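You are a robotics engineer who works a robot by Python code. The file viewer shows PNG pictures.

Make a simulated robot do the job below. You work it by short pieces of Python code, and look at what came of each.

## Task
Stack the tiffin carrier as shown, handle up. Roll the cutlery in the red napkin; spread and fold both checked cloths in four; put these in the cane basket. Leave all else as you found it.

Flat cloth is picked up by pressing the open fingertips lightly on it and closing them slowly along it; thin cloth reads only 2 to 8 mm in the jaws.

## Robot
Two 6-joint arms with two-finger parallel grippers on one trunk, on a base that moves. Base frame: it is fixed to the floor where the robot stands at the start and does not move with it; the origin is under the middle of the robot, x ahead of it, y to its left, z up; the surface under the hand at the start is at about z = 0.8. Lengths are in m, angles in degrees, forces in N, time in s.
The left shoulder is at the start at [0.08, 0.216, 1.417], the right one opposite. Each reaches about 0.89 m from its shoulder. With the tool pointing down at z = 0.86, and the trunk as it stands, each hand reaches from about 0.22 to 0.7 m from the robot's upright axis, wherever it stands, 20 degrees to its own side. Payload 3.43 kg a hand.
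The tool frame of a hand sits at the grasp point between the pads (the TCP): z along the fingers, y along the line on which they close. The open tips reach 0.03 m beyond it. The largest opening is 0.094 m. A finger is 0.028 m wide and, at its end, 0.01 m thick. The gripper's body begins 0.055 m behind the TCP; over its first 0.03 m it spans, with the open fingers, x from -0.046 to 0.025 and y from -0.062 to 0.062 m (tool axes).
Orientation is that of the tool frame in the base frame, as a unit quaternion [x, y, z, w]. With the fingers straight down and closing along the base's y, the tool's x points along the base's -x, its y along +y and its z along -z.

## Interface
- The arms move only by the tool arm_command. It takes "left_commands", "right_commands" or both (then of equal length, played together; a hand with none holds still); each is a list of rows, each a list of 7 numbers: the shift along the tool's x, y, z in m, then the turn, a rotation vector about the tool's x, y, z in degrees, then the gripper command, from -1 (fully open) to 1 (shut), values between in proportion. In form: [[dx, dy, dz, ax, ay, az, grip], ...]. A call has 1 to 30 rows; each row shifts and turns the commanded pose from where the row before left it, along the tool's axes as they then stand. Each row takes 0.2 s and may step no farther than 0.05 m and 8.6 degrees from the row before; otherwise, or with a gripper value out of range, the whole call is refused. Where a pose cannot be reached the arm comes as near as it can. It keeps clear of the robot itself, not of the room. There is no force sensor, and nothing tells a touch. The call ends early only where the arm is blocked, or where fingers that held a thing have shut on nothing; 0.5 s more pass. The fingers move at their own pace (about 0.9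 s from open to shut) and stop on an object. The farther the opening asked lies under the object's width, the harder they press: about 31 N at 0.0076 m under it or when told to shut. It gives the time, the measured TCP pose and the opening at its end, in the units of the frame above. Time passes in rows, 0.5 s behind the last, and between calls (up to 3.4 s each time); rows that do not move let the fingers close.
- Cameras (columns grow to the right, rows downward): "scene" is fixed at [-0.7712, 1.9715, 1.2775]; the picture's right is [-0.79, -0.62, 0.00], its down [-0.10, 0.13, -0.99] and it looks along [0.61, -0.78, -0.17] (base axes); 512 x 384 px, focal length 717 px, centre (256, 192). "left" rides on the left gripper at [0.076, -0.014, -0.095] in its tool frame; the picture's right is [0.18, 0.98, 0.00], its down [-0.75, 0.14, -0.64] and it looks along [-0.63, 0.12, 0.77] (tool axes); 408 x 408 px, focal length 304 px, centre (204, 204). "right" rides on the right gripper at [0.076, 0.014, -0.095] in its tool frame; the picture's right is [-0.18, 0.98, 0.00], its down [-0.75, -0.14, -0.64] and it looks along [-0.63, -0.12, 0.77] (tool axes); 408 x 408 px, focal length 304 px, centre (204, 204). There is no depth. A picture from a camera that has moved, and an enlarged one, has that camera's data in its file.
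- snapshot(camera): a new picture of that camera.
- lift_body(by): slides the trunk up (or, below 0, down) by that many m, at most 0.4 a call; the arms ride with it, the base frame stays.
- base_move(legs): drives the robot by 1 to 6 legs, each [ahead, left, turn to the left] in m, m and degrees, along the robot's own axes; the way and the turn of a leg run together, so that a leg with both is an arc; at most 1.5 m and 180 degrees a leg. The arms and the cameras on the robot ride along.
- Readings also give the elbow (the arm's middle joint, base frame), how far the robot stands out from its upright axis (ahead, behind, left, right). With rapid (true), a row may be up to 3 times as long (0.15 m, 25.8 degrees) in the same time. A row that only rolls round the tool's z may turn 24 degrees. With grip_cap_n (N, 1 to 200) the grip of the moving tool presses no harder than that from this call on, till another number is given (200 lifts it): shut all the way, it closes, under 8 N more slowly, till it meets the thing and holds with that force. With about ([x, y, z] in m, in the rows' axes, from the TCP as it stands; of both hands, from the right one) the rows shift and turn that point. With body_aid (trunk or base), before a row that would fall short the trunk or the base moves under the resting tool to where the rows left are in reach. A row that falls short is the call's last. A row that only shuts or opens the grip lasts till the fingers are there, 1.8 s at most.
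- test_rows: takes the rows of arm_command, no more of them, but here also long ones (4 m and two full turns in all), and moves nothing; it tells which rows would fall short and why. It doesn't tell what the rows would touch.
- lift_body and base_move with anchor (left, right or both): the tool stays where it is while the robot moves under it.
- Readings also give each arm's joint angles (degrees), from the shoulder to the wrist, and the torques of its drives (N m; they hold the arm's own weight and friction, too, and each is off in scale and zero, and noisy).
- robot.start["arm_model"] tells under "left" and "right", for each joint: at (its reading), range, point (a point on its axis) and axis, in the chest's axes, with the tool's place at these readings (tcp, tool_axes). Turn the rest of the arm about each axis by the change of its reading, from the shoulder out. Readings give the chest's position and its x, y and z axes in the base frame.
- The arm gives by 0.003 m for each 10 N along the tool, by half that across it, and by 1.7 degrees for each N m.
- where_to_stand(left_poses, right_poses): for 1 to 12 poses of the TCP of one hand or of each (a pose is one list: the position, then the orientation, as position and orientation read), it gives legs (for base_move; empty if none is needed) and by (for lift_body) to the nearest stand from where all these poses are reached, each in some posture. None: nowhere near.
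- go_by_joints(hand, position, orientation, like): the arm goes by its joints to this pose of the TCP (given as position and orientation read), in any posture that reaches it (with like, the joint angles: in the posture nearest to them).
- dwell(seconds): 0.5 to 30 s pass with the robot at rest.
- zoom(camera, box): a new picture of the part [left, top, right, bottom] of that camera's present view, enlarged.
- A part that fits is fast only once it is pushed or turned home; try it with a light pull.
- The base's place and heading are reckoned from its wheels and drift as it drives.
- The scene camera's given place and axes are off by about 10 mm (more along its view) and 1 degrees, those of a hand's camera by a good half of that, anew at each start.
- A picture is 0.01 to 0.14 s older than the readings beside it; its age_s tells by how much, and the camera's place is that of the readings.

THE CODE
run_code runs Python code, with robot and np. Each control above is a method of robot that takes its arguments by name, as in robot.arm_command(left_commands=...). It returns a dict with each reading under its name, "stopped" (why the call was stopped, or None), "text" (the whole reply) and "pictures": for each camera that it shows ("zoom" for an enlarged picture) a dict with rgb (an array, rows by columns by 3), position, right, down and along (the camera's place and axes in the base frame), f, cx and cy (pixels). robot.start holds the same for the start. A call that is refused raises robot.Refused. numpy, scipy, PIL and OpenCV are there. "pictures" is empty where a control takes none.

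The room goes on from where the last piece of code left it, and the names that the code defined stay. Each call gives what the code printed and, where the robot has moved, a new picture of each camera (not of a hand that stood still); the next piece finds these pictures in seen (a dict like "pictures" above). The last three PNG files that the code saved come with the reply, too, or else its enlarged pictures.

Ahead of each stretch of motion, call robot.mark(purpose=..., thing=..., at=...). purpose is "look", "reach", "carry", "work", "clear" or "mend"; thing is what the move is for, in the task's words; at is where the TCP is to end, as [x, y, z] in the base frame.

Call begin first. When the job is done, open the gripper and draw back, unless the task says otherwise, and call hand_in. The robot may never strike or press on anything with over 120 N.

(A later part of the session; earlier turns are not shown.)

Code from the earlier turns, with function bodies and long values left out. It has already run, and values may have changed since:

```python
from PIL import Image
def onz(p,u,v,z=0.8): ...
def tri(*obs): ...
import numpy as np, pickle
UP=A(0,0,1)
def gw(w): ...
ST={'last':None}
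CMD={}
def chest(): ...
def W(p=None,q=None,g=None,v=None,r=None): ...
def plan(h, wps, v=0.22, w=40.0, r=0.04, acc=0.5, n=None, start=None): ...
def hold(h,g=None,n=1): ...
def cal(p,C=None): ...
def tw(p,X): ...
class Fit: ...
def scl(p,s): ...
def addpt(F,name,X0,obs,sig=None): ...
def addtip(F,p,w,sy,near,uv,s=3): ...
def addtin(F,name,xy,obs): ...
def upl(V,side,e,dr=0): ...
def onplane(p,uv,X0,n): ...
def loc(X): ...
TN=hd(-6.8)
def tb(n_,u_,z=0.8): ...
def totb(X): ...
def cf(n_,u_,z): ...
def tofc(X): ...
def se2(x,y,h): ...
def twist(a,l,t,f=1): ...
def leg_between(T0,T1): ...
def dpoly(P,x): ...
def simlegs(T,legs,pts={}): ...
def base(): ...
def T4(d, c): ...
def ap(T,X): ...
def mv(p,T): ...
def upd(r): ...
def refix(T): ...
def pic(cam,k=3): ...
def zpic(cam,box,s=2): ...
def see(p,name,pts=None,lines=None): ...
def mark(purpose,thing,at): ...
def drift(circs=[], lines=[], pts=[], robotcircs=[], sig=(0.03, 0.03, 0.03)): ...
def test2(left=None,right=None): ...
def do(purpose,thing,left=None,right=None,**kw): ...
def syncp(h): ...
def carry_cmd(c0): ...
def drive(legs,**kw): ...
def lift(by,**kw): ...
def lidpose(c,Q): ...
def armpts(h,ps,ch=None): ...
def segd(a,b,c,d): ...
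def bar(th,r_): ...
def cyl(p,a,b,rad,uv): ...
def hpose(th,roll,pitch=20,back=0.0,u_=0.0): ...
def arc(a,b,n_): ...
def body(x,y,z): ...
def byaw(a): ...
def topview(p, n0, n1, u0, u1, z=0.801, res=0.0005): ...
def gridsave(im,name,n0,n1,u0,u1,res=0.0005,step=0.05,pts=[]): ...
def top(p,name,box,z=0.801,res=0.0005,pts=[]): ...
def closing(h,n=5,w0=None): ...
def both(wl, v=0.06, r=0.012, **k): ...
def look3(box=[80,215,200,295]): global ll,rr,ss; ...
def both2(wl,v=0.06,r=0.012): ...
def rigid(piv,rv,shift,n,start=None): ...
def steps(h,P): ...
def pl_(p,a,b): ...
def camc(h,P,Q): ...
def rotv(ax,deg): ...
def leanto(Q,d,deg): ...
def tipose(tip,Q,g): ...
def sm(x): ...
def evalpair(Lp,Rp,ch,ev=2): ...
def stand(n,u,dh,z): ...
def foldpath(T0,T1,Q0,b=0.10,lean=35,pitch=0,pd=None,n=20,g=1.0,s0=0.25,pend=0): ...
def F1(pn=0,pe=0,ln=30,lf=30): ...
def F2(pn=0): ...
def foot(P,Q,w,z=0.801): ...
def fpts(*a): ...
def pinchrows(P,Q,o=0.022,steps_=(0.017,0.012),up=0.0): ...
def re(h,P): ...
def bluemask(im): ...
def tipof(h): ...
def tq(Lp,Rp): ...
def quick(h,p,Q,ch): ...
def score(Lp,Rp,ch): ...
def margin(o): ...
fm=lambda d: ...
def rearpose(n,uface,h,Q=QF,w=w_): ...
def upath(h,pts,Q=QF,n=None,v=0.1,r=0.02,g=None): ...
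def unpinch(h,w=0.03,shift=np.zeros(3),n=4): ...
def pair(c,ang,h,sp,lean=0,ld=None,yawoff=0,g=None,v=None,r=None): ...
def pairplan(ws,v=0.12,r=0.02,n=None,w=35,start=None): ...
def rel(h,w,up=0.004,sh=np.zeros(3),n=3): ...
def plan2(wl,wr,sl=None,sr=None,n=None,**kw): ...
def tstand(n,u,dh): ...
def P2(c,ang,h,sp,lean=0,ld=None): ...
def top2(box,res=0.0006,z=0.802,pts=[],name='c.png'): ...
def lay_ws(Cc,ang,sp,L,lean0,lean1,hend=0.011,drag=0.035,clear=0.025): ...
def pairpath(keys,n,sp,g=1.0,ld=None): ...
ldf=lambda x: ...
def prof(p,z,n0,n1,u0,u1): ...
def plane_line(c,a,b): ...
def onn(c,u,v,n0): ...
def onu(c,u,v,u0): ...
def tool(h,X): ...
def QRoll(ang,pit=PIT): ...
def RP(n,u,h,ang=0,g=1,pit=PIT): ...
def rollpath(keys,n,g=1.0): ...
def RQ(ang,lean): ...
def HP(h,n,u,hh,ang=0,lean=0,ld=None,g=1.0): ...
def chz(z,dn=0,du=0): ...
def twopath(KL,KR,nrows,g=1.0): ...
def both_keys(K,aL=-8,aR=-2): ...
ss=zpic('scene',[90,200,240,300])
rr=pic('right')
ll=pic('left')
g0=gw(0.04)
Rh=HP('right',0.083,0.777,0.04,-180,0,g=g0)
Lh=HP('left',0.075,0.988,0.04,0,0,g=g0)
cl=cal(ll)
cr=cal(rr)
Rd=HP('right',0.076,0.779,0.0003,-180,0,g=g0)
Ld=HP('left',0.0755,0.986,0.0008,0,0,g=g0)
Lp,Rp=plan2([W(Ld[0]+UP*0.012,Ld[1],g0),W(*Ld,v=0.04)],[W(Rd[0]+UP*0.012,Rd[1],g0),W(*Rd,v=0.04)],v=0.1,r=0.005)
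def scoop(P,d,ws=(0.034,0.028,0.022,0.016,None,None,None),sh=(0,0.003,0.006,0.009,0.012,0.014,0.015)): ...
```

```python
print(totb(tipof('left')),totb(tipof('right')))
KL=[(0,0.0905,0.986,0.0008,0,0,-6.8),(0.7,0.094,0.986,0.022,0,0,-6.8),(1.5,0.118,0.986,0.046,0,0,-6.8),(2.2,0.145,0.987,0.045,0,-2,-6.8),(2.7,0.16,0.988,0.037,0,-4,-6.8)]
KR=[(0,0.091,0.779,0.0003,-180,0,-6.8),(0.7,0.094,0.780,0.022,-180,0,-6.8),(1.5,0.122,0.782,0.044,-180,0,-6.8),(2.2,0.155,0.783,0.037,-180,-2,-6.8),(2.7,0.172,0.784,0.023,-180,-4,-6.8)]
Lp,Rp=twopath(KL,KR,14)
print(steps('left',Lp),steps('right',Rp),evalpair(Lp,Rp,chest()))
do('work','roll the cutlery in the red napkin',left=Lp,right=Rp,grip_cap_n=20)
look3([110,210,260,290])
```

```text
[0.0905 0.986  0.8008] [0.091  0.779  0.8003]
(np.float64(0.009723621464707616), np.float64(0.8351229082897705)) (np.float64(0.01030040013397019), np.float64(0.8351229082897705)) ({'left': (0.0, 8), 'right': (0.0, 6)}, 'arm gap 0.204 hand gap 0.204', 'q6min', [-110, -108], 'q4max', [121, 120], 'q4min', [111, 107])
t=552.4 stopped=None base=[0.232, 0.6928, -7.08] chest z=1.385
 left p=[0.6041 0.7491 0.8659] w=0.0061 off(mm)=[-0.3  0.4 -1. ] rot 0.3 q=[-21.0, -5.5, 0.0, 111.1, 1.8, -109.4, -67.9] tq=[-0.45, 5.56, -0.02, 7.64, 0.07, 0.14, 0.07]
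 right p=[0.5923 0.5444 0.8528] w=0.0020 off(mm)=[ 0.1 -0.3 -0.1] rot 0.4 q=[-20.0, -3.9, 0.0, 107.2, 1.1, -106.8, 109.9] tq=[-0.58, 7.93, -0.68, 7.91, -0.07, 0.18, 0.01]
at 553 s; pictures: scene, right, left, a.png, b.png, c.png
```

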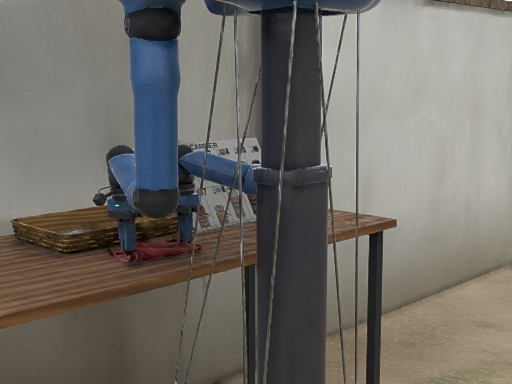

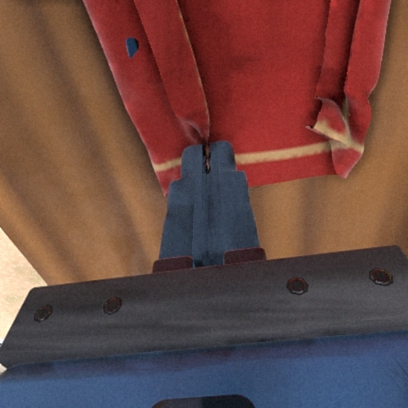

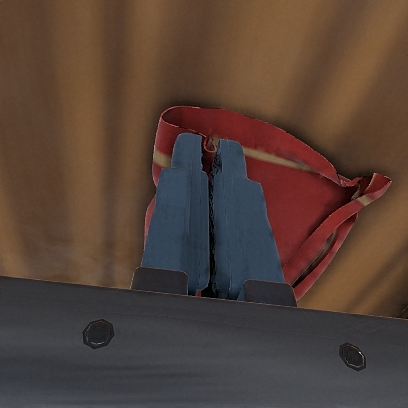

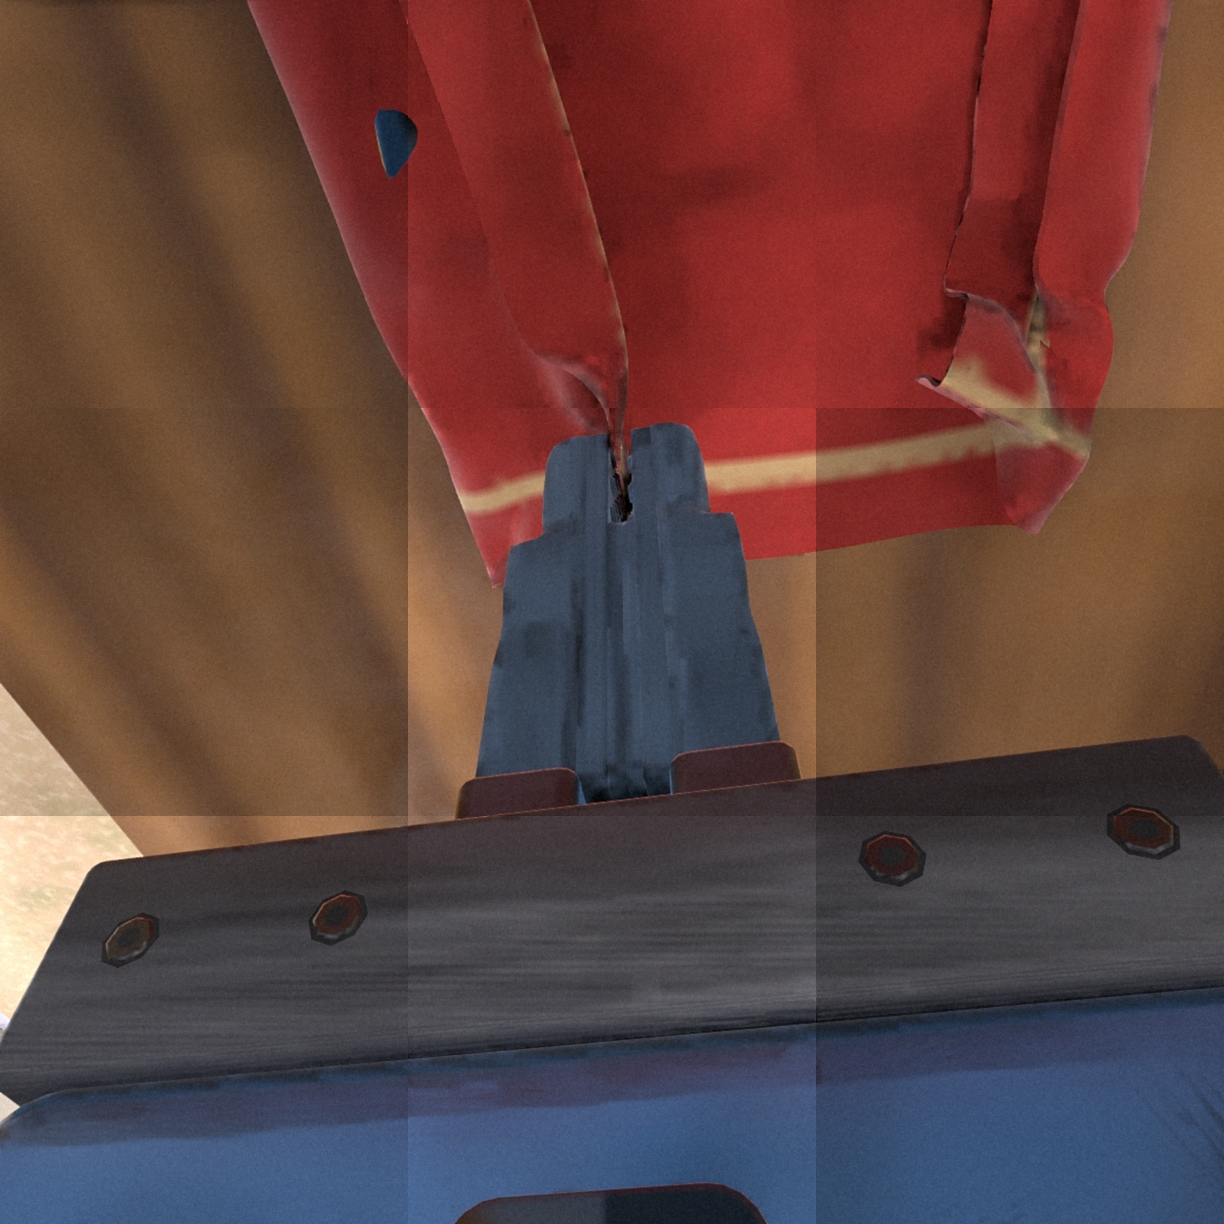

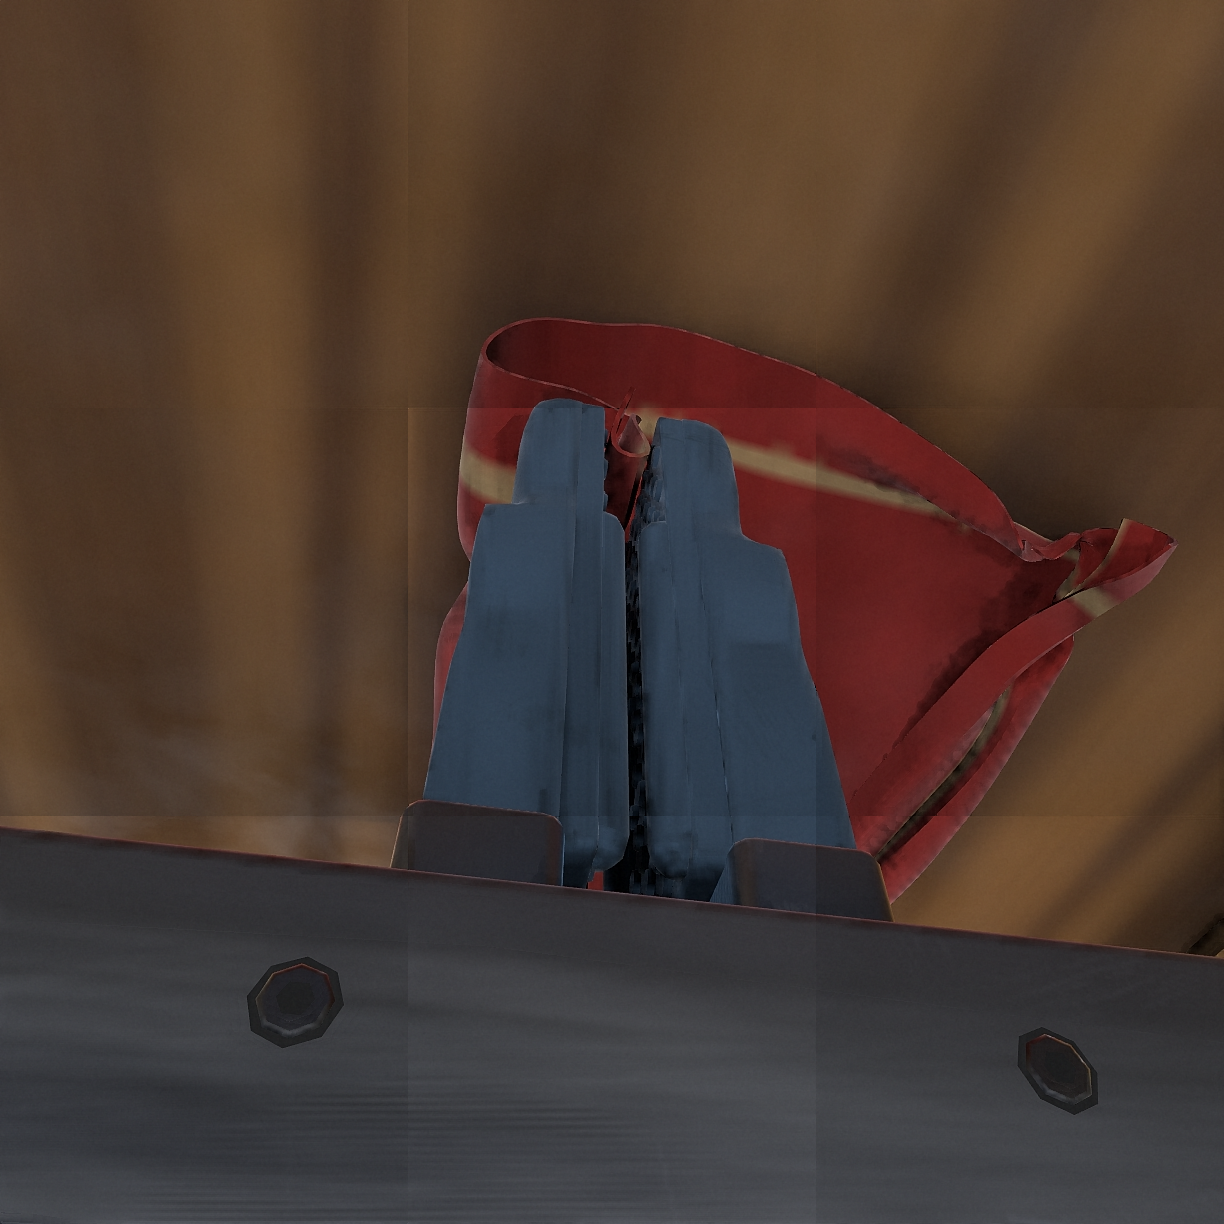

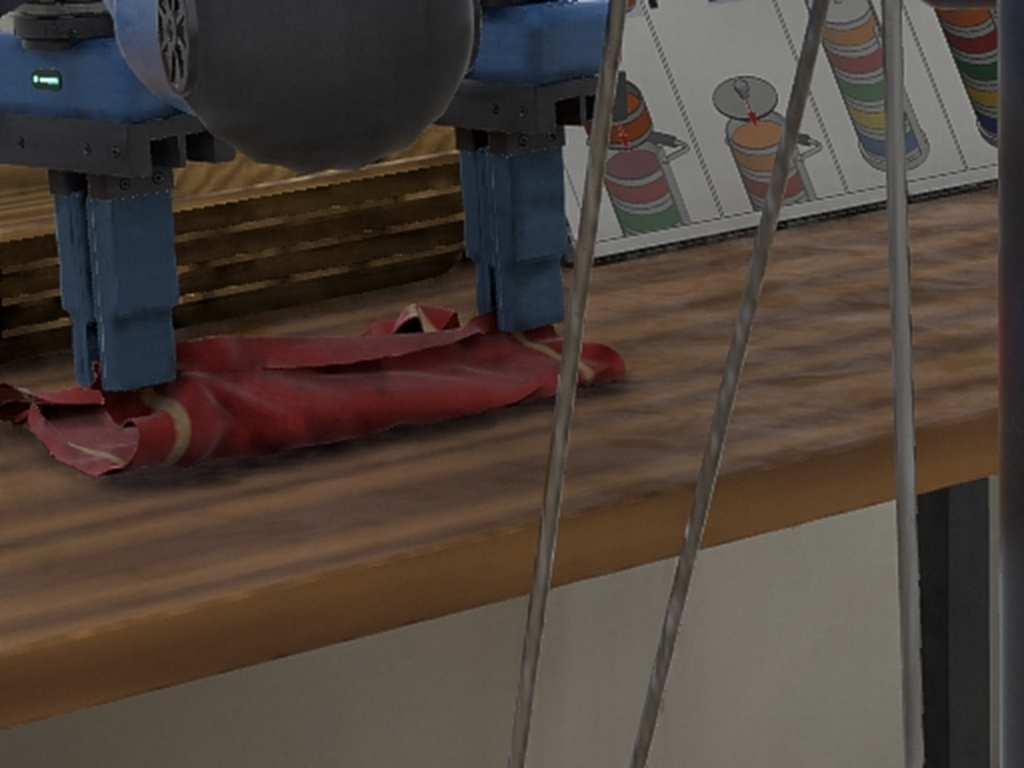

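```python
r2=zpic('right',[95,10,185,100]); see(r2,'a.png'); s2=zpic('scene',[150,235,210,270]); see(s2,'c.png')
cr=cal(rr)
for z in (0.81,0.82,0.825,0.83): print(z,totb(onz(cr,396,140,z)),'fold',totb(onz(cr,320,170,z)),'ridge',totb(onz(cr,570,140,z)))
```

```text
0.81 [0.1446 0.8437 0.81  ] fold [0.1317 0.8416 0.81  ] ridge [0.1702 0.8395 0.81  ]
0.82 [0.1478 0.8454 0.82  ] fold [0.1357 0.8434 0.82  ] ridge [0.1716 0.8415 0.82  ]
0.825 [0.1494 0.8462 0.825 ] fold [0.1378 0.8443 0.825 ] ridge [0.1723 0.8425 0.825 ]
0.83 [0.1509 0.8471 0.83  ] fold [0.1398 0.8453 0.83  ] ridge [0.173  0.8435 0.83  ]
at 553 s; pictures: a.png, c.png
```

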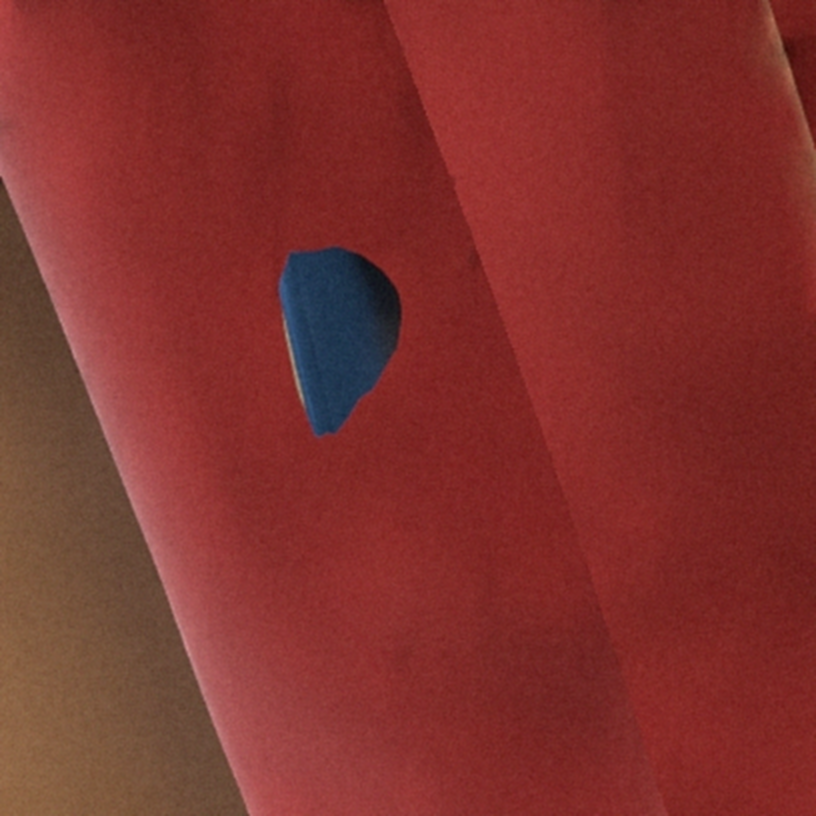

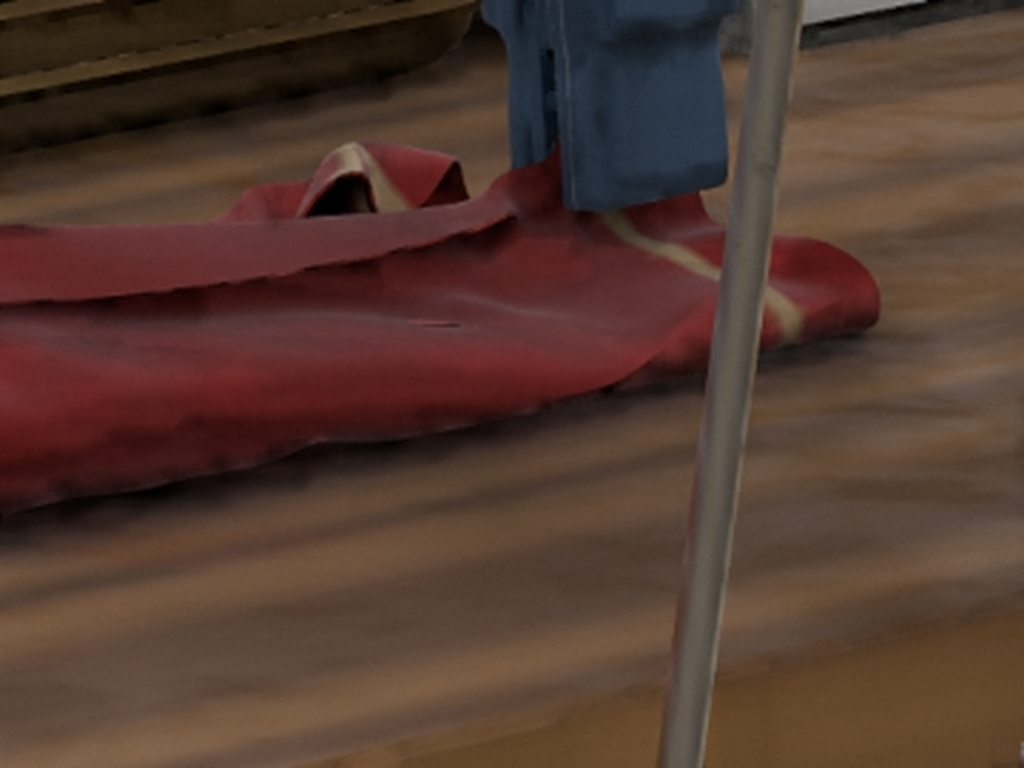

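```python
KL=[(0,0.16,0.988,0.037,0,-4,-6.8),(0.8,0.174,0.988,0.026,0,-5,-6.8)]
KR=[(0,0.172,0.784,0.023,-180,-4,-6.8),(0.8,0.181,0.785,0.012,-180,-5,-6.8)]
L1,R1=twopath(KL,KR,4)
def wipe(P,dn,dz,w,n=5): return [(P[0]+TN*dn*max(0,k-1)/(n-1)+UP*dz*max(0,k-1)/(n-1),P[1],gw(w)) for k in range(1,n+1)]
L2=wipe(L1[-1],0.024,-0.006,0.016); R2=wipe(R1[-1],0.02,-0.002,0.014)
g1=gw(0.04)
Lh=HP('left',0.245,0.99,0.065,0,3,g=g1); Rh=HP('right',0.24,0.775,0.06,-180,3,g=g1)
L3,R3=plan2([W(L2[-1][0]+UP*0.035+TN*0.008,None,gw(0.025),v=0.1),W(*Lh)],[W(R2[-1][0]+UP*0.04+TN*0.006,None,gw(0.025),v=0.1),W(*Rh)],sl=L2[-1],sr=R2[-1],v=0.15,r=0.02)
print(evalpair(L1+L2+L3,R1+R2+R3,chest()))
do('work','roll the cutlery in the red napkin',left=L1+L2+L3,right=R1+R2+R3)
look3([100,215,220,290])
```

```text
({'left': (0.0, 8), 'right': (0.0, 8)}, 'arm gap 0.203 hand gap 0.203', 'q6min', [-111, -110], 'q4max', [110, 107], 'q4min', [102, 99])
t=560.5 stopped=None base=[0.232, 0.6929, -7.08] chest z=1.385
 left p=[0.685  0.7415 0.8941] w=0.0405 off(mm)=[-0.4  0.4 -0.9] rot 0.3 q=[-17.6, 3.5, 0.0, 106.5, -0.8, -107.0, -72.2] tq=[0.26, 8.64, -0.15, 7.24, 0.01, 0.19, 0.04]
 right p=[0.6546 0.5281 0.8897] w=0.0401 off(mm)=[-0.4 -0.1 -0.3] rot 0.3 q=[-16.7, 2.5, 0.0, 106.8, -1.2, -106.5, 105.9] tq=[0.03, 10.93, -0.53, 8.1, -0.14, 0.23, 0.05]
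at 561 s; pictures: scene, right, left, a.png, b.png, c.png
```

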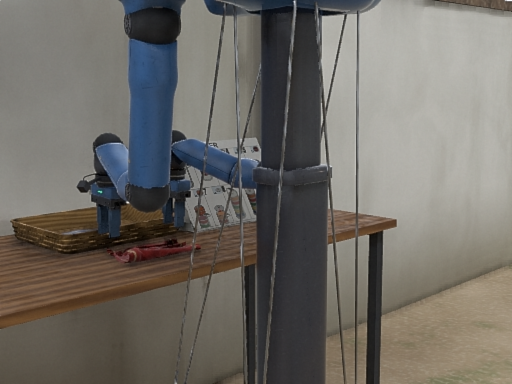

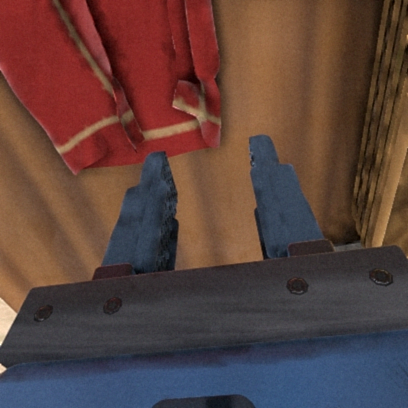

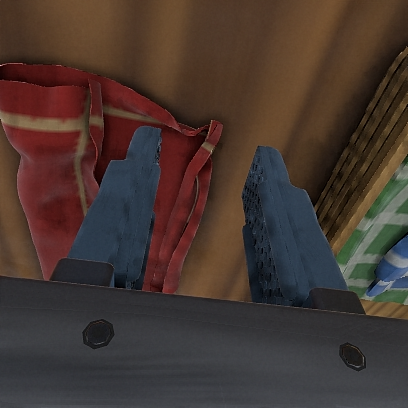

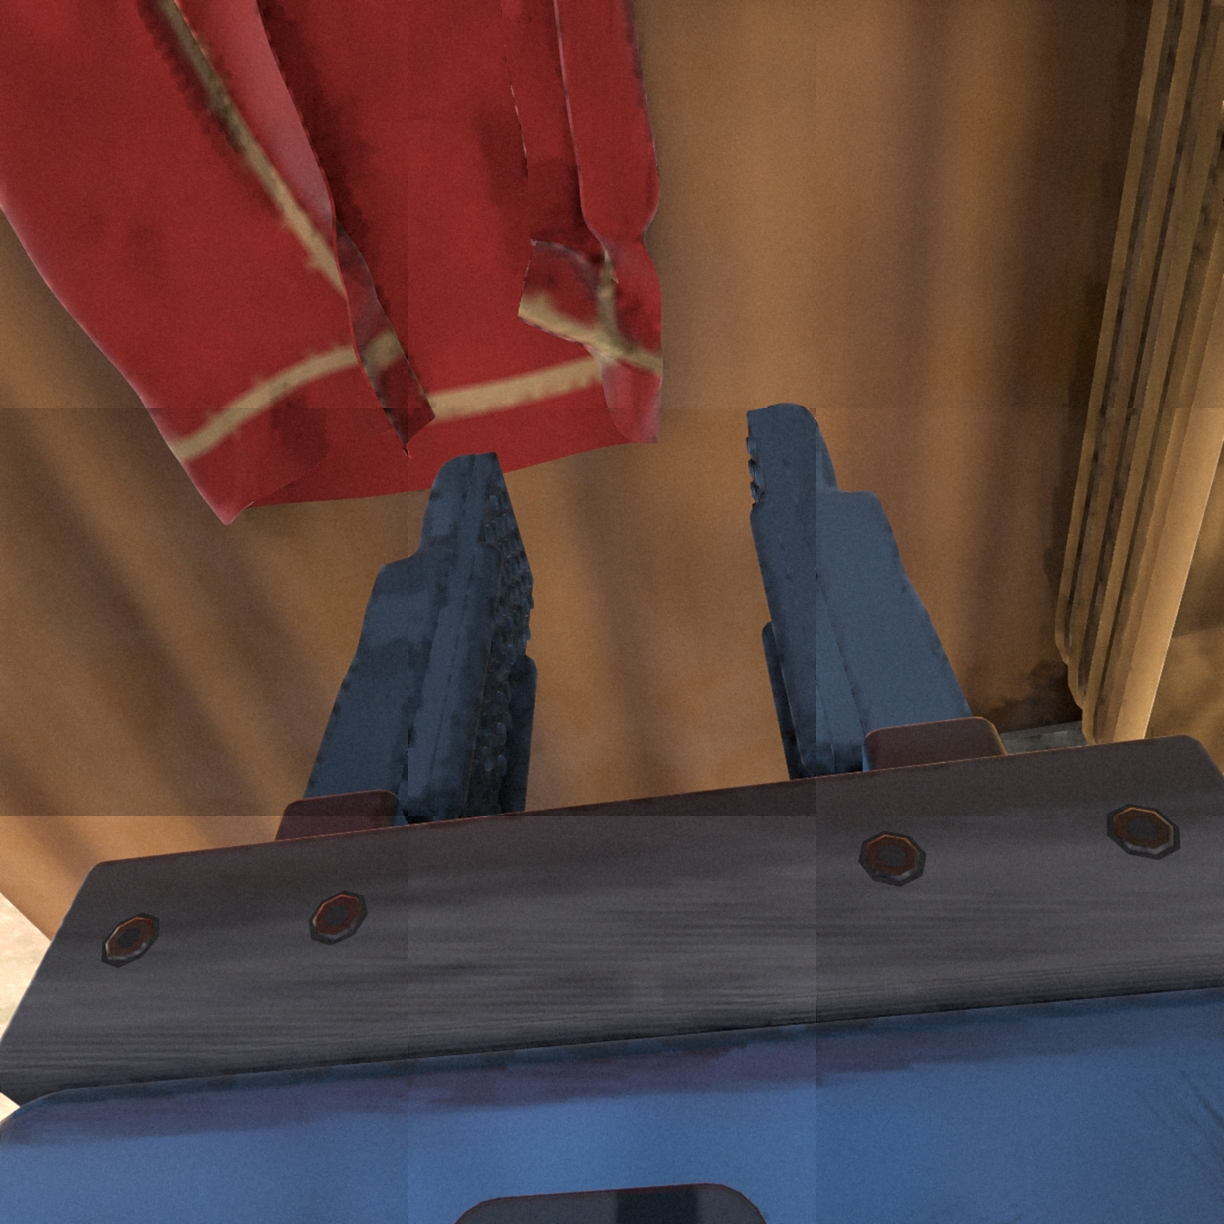

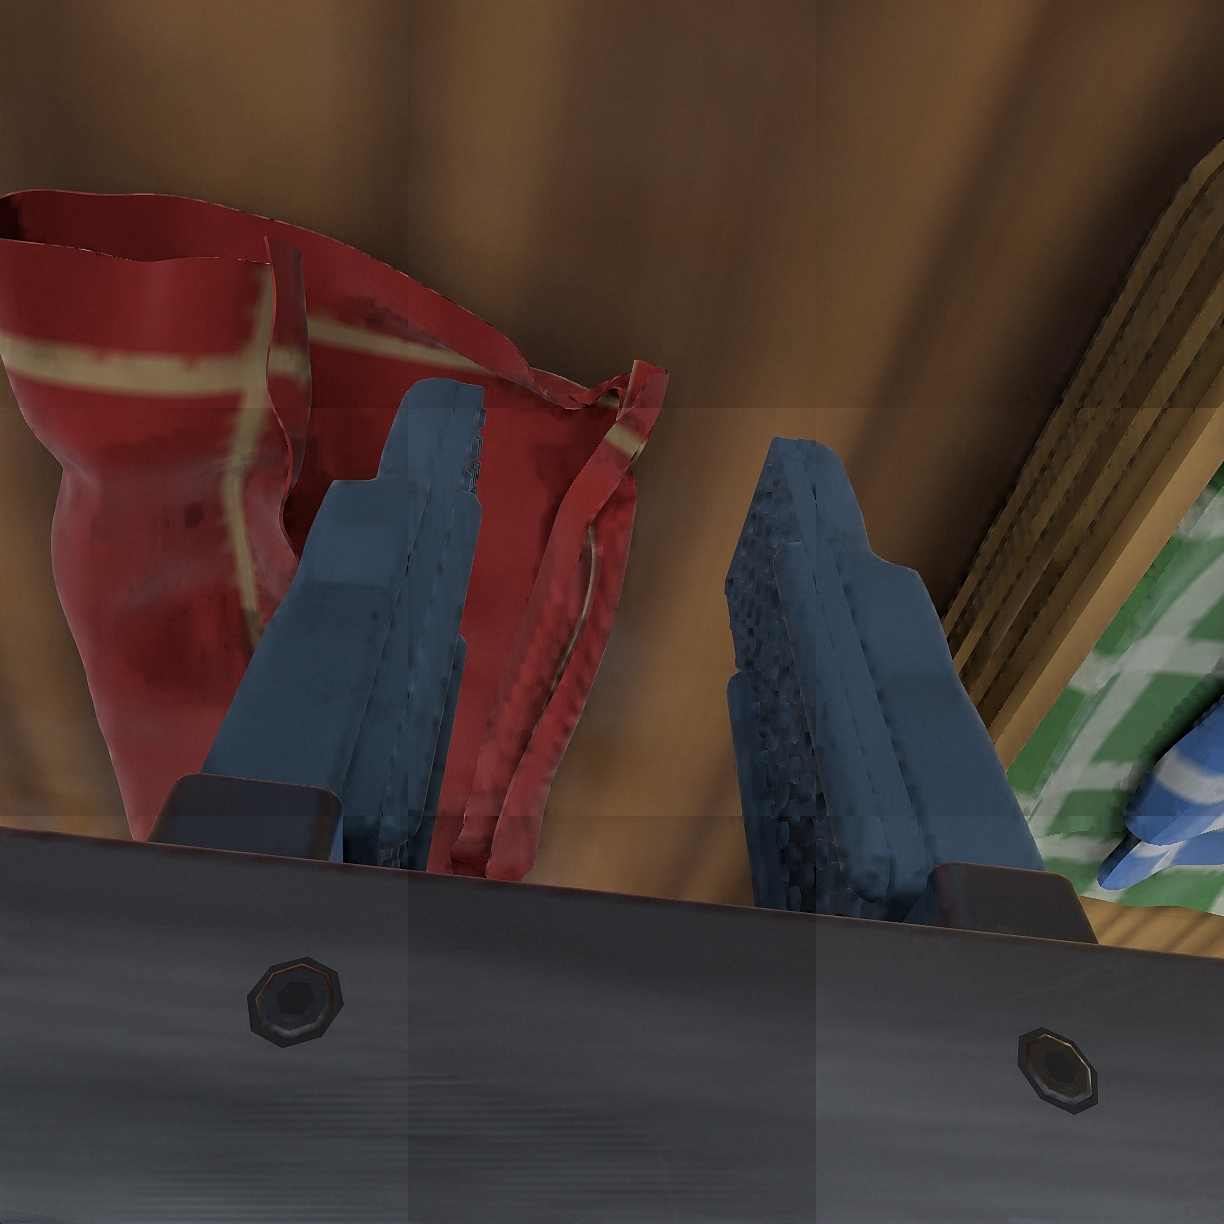

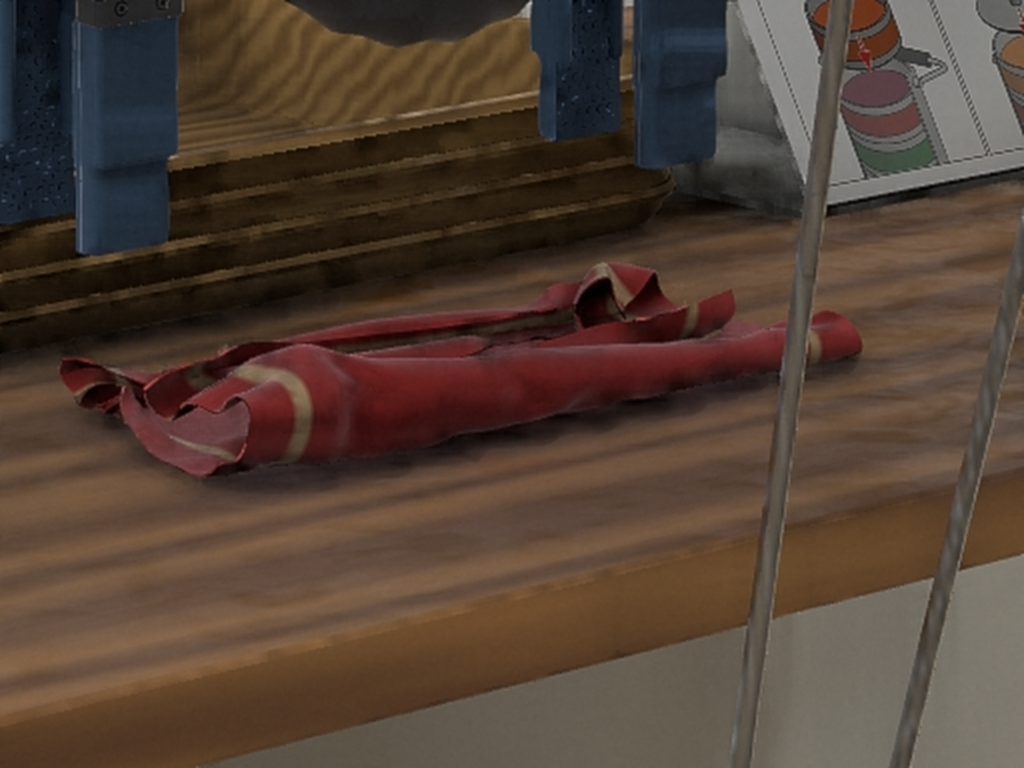

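```python
cl=cal(ll);cr=cal(rr);cs=cal(ss)
for nm,obs in [('FL corner',[(cs,62,359),(cl,637,360)]),('FL corner b',[(cs,60,372),(cl,668,372)]),('inner L corner',[(cs,143,388),(cl,266,238)]),('inner R corner',[(cs,732,290),(cr,408,457)]),('FR a',[(cs,603,263),(cr,520,313)]),('FR b',[(cs,655,271),(cr,657,441)]),('L loop',[(cs,243,400),(cl,0,237)]),('R loop',[(cs,830,313),(cr,228,523)])]:
    X,e=tri(*obs); print(nm,totb(X),np.round(e,4))
top(ll,'t1.png',(0.10,0.30,0.90,1.04),z=0.812,res=0.00025); top(rr,'t2.png',(0.10,0.30,0.73,0.87),z=0.812,res=0.00025)
Image.fromarray(np.hstack([np.array(Image.open('t1.png')),np.array(Image.open('t2.png'))])).save('c.png')
l2=zpic('left',[150,90,260,200]); see(l2,'b.png'); r2=zpic('right',[140,60,240,160]); see(r2,'a.png'); Image.open('c.png').save('c.png')
```

```text
FL corner [0.2508 0.9951 0.8234] [0.0012 0.0012]
FL corner b [0.2582 0.9911 0.8173] [0.0013 0.0013]
inner L corner [0.1872 1.008  0.8275] [0.0015 0.0015]
inner R corner [0.1928 0.7722 0.8185] [0.0013 0.0013]
FR a [0.2246 0.801  0.8271] [0.0012 0.0012]
FR b [0.2458 0.7626 0.8148] [0.0008 0.0008]
L loop [0.1467 1.001  0.8291] [0.0006 0.0006]
R loop [0.1495 0.7654 0.8176] [0.0026 0.0026]
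at 561 s; pictures: b.png, a.png, c.png
```

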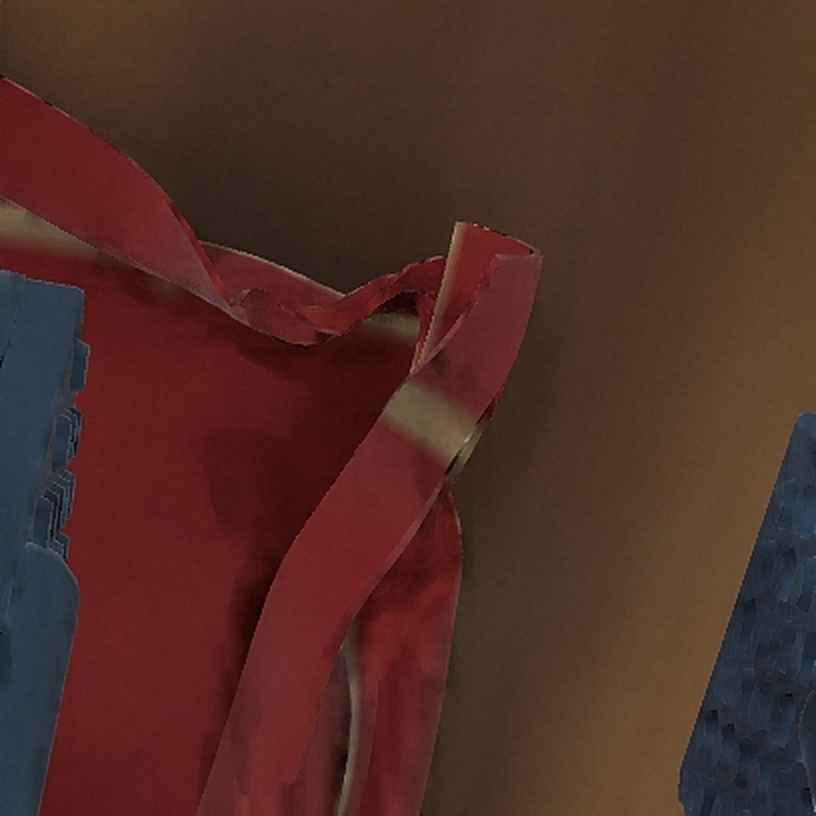

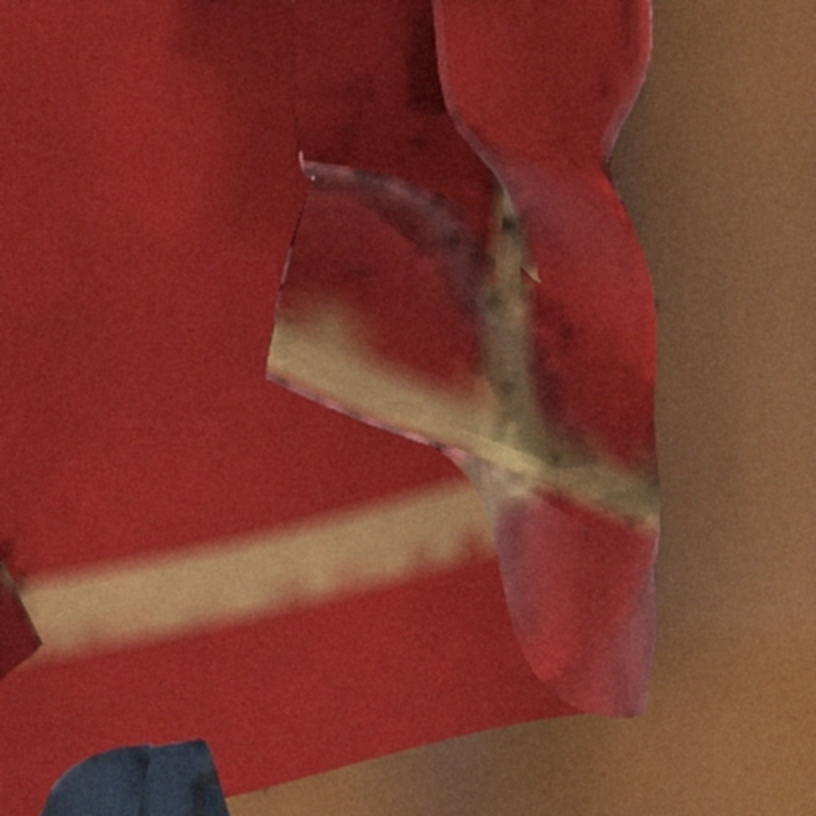

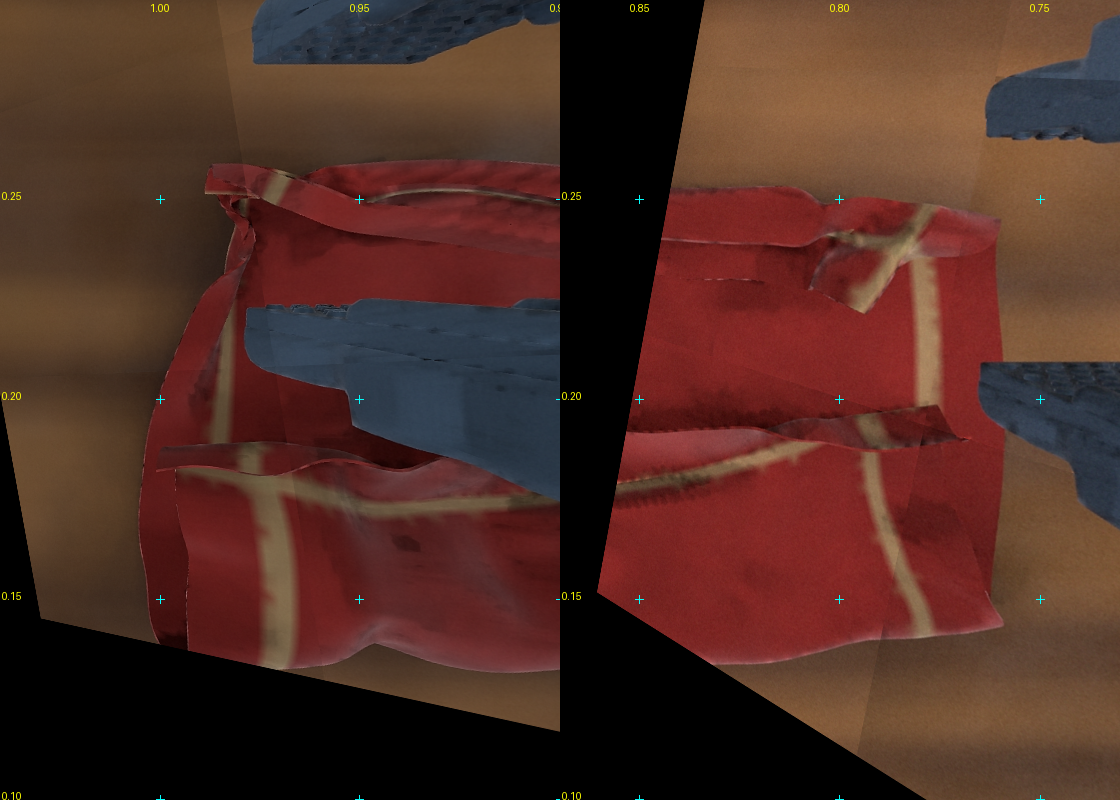

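```python
Ld=HP('left',0.2535,0.984,0.011,0,0,g=gw(0.03)); Rd=HP('right',0.222,0.797,0.007,-90,0,g=gw(0.04))
Lp,Rp=plan2([W(Ld[0]+UP*0.025,Ld[1],Ld[2]),W(*Ld,v=0.05)],[W(Rd[0]+UP*0.03,Rd[1],Rd[2]),W(*Rd,v=0.05)],v=0.2,r=0.008,w=40)
print(len(Lp),steps('left',Lp),steps('right',Rp),evalpair(Lp,Rp,chest()))
do('reach','red napkin far corners',left=Lp,right=Rp)
look3([100,215,220,290])
```

```text
17 (np.float64(0.0065991793692753474), np.float64(0.6336961021441224)) (np.float64(0.009907002927103559), np.float64(7.2050930378934375)) ({'left': (0.0, 4), 'right': (0.0, 14)}, 'arm gap 0.190 hand gap 0.190', 'q6min', [-107, -106], 'q4max', [106, 107], 'q4min', [94, 98])
t=564.5 stopped=None base=[0.232, 0.6929, -7.08] chest z=1.385
 left p=[0.6939 0.7341 0.8392] w=0.0303 off(mm)=[-0.8  0.2 -1.8] rot 0.4 q=[-17.6, 5.4, 0.0, 94.2, -0.1, -99.3, -71.9] tq=[0.06, 10.16, -0.22, 7.54, 0.14, 0.12, 0.03]
 right p=[0.641  0.5523 0.8367] w=0.0401 off(mm)=[-0.3  0.3 -0.3] rot 0.4 q=[-20.2, 1.6, 0.0, 98.3, -0.2, -100.0, 20.0] tq=[-0.39, 10.01, -0.61, 7.4, -0.1, 0.13, -0.01]
at 564 s; pictures: scene, right, left, a.png, b.png, c.png
```

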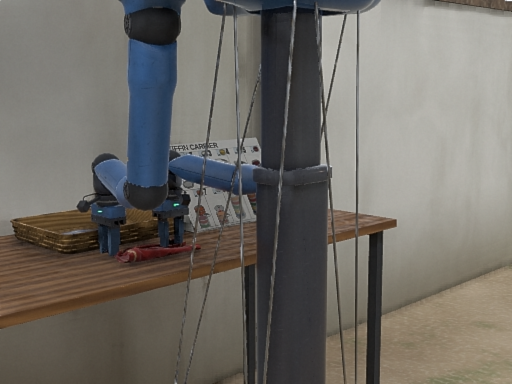

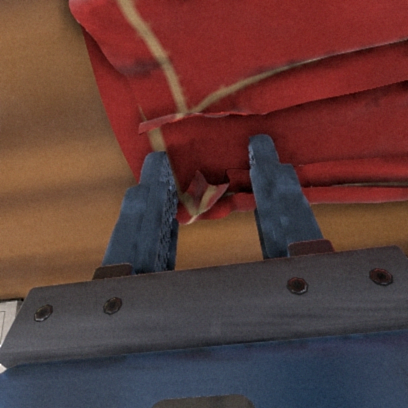

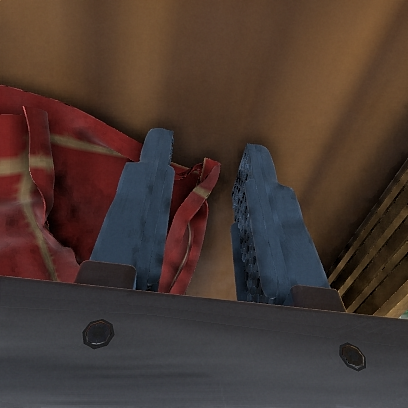

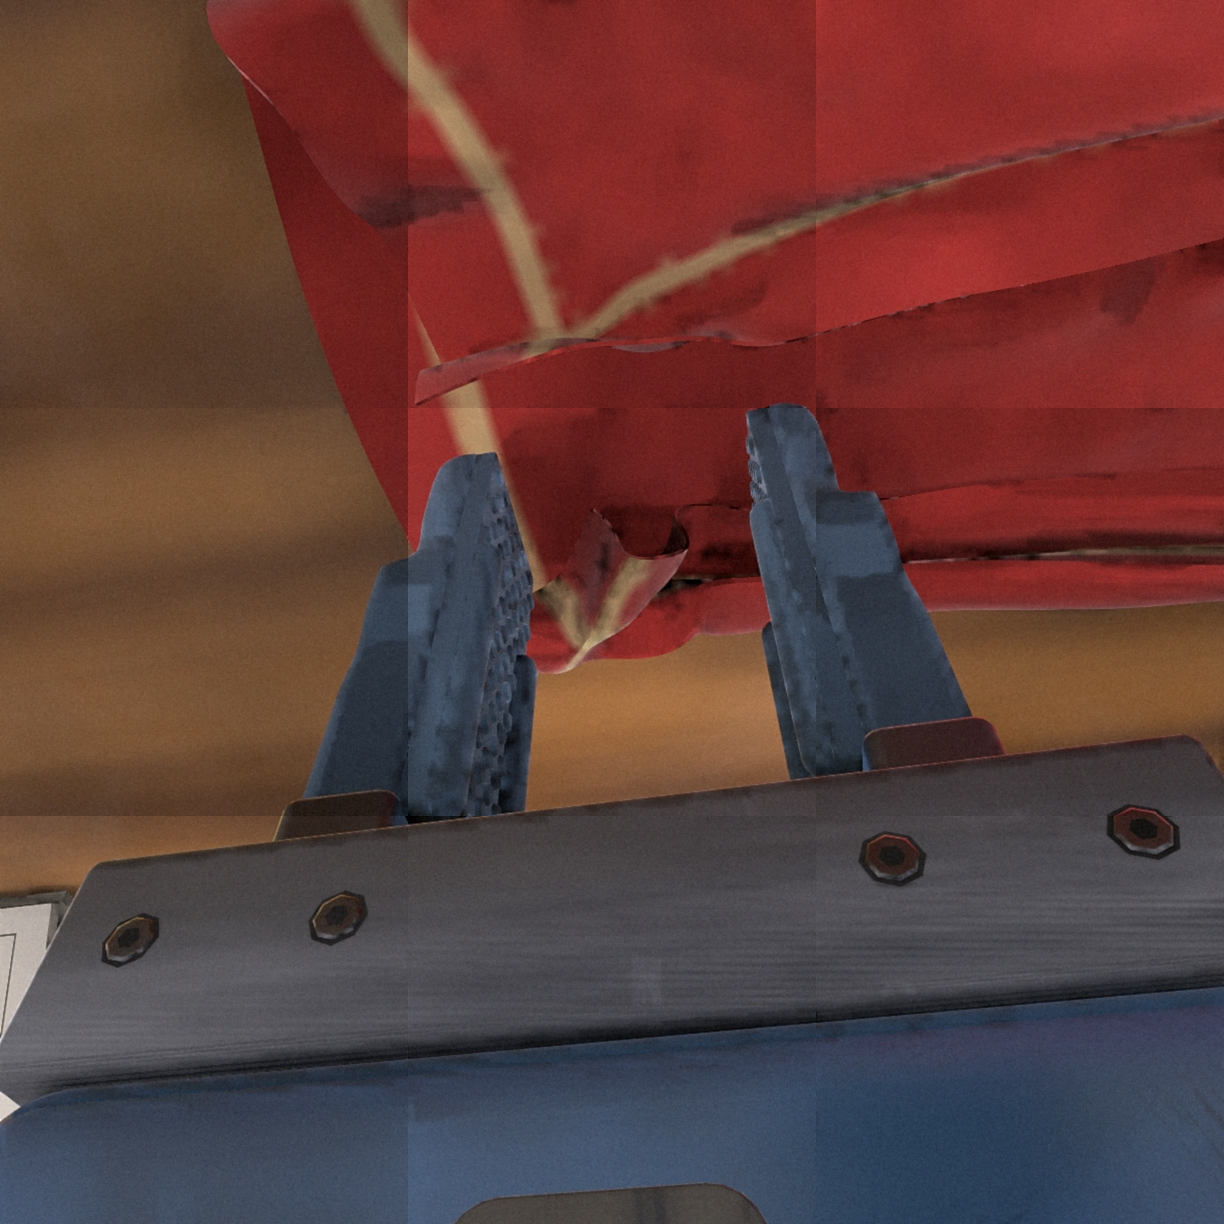

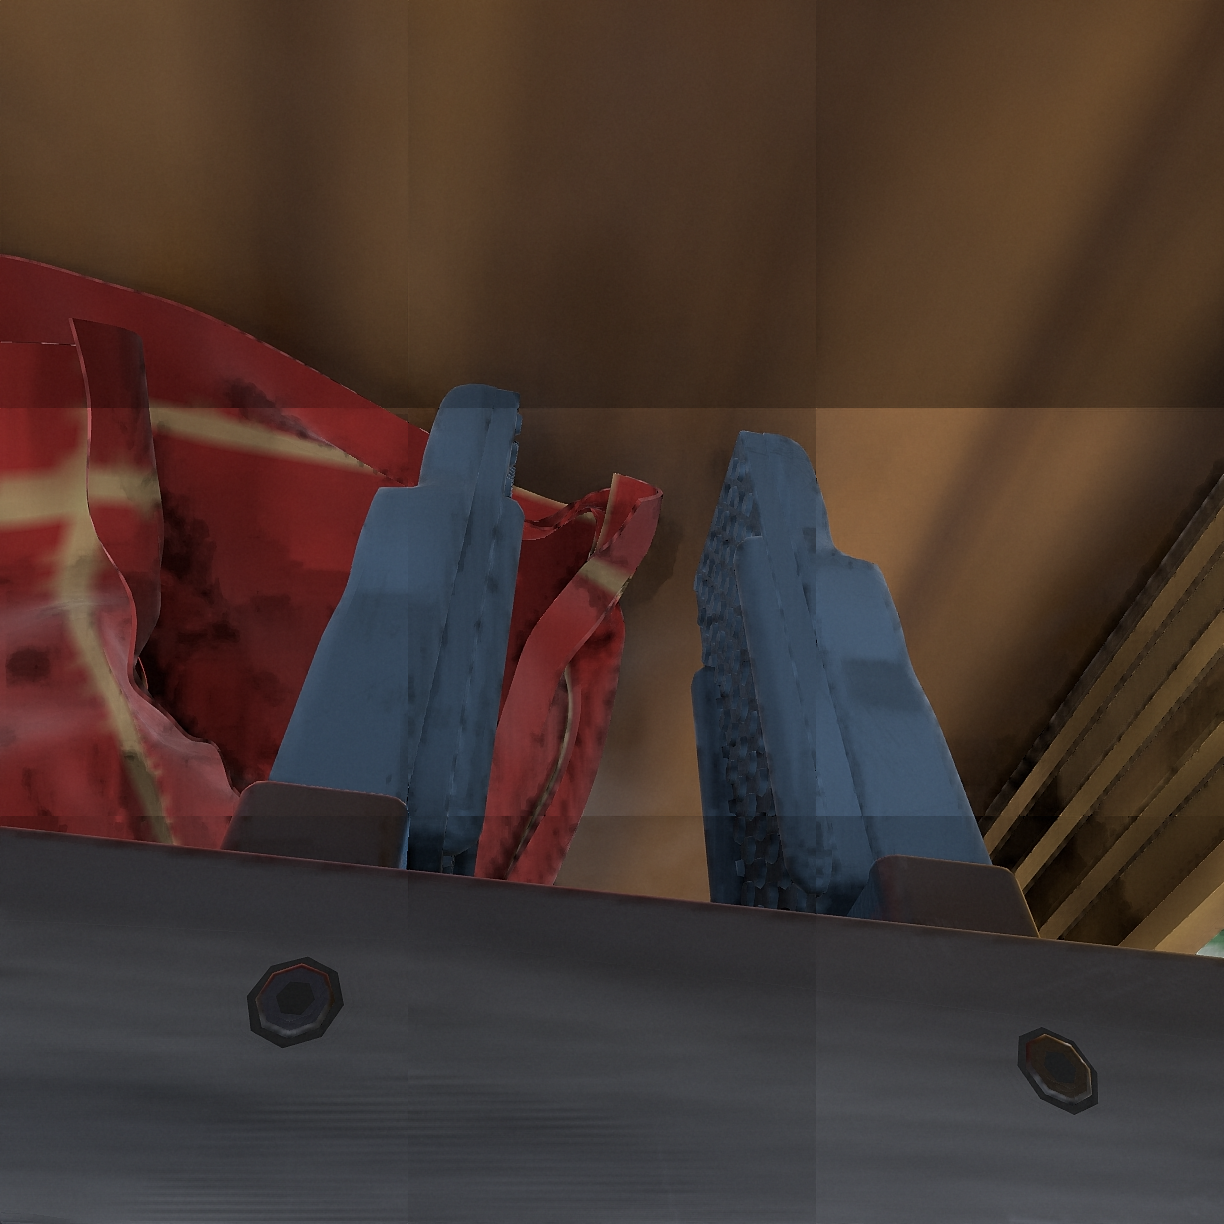

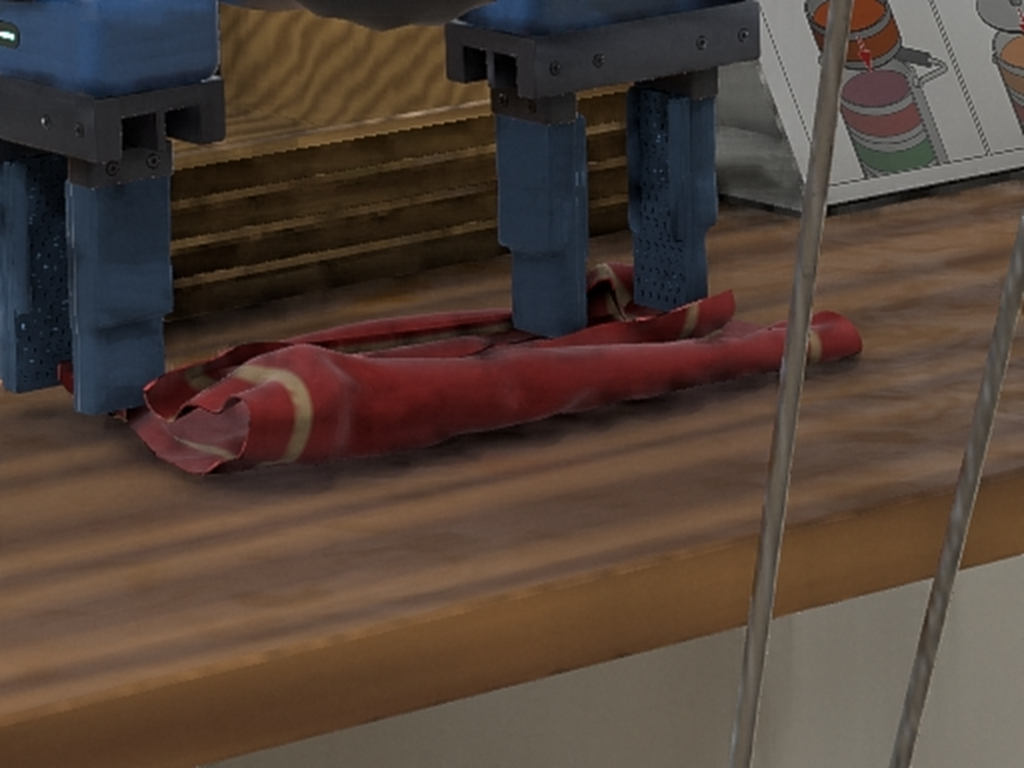

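```python
syncp('left');syncp('right')
pl,Ql,_=CMD['left']; pr,Qr,_=CMD['right']
Lp=[(pl+UP*0.003,Ql,gw(0.024)),(pl+UP*0.003,Ql,1.0)]; Rp=[(pr+TN*0.003,Qr,gw(0.032)),(pr+TN*0.003,Qr,1.0)]
do('reach','red napkin far corners',left=Lp+Lp[-1:]*3,right=Rp+Rp[-1:]*3,grip_cap_n=18)
look3([100,215,220,290])
```

```text
t=566.9 stopped=None base=[0.232, 0.6929, -7.08] chest z=1.385
 left p=[0.6945 0.7346 0.8423] w=0.0017 off(mm)=[0.6 0.5 0.1] rot 0.4 q=[-17.3, 5.6, 0.0, 94.6, 0.4, -100.0, -72.2] tq=[-0.1, 9.65, -0.2, 7.29, 0.07, 0.13, 0.05]
 right p=[0.6442 0.5517 0.8361] w=0.0020 off(mm)=[ 0.2 -0.2 -0.6] rot 0.4 q=[-20.0, 2.1, 0.0, 97.6, -0.2, -99.9, 19.8] tq=[0.05, 10.85, -0.74, 7.7, -0.01, 0.13, -0.05]
at 567 s; pictures: scene, right, left, a.png, b.png, c.png
```

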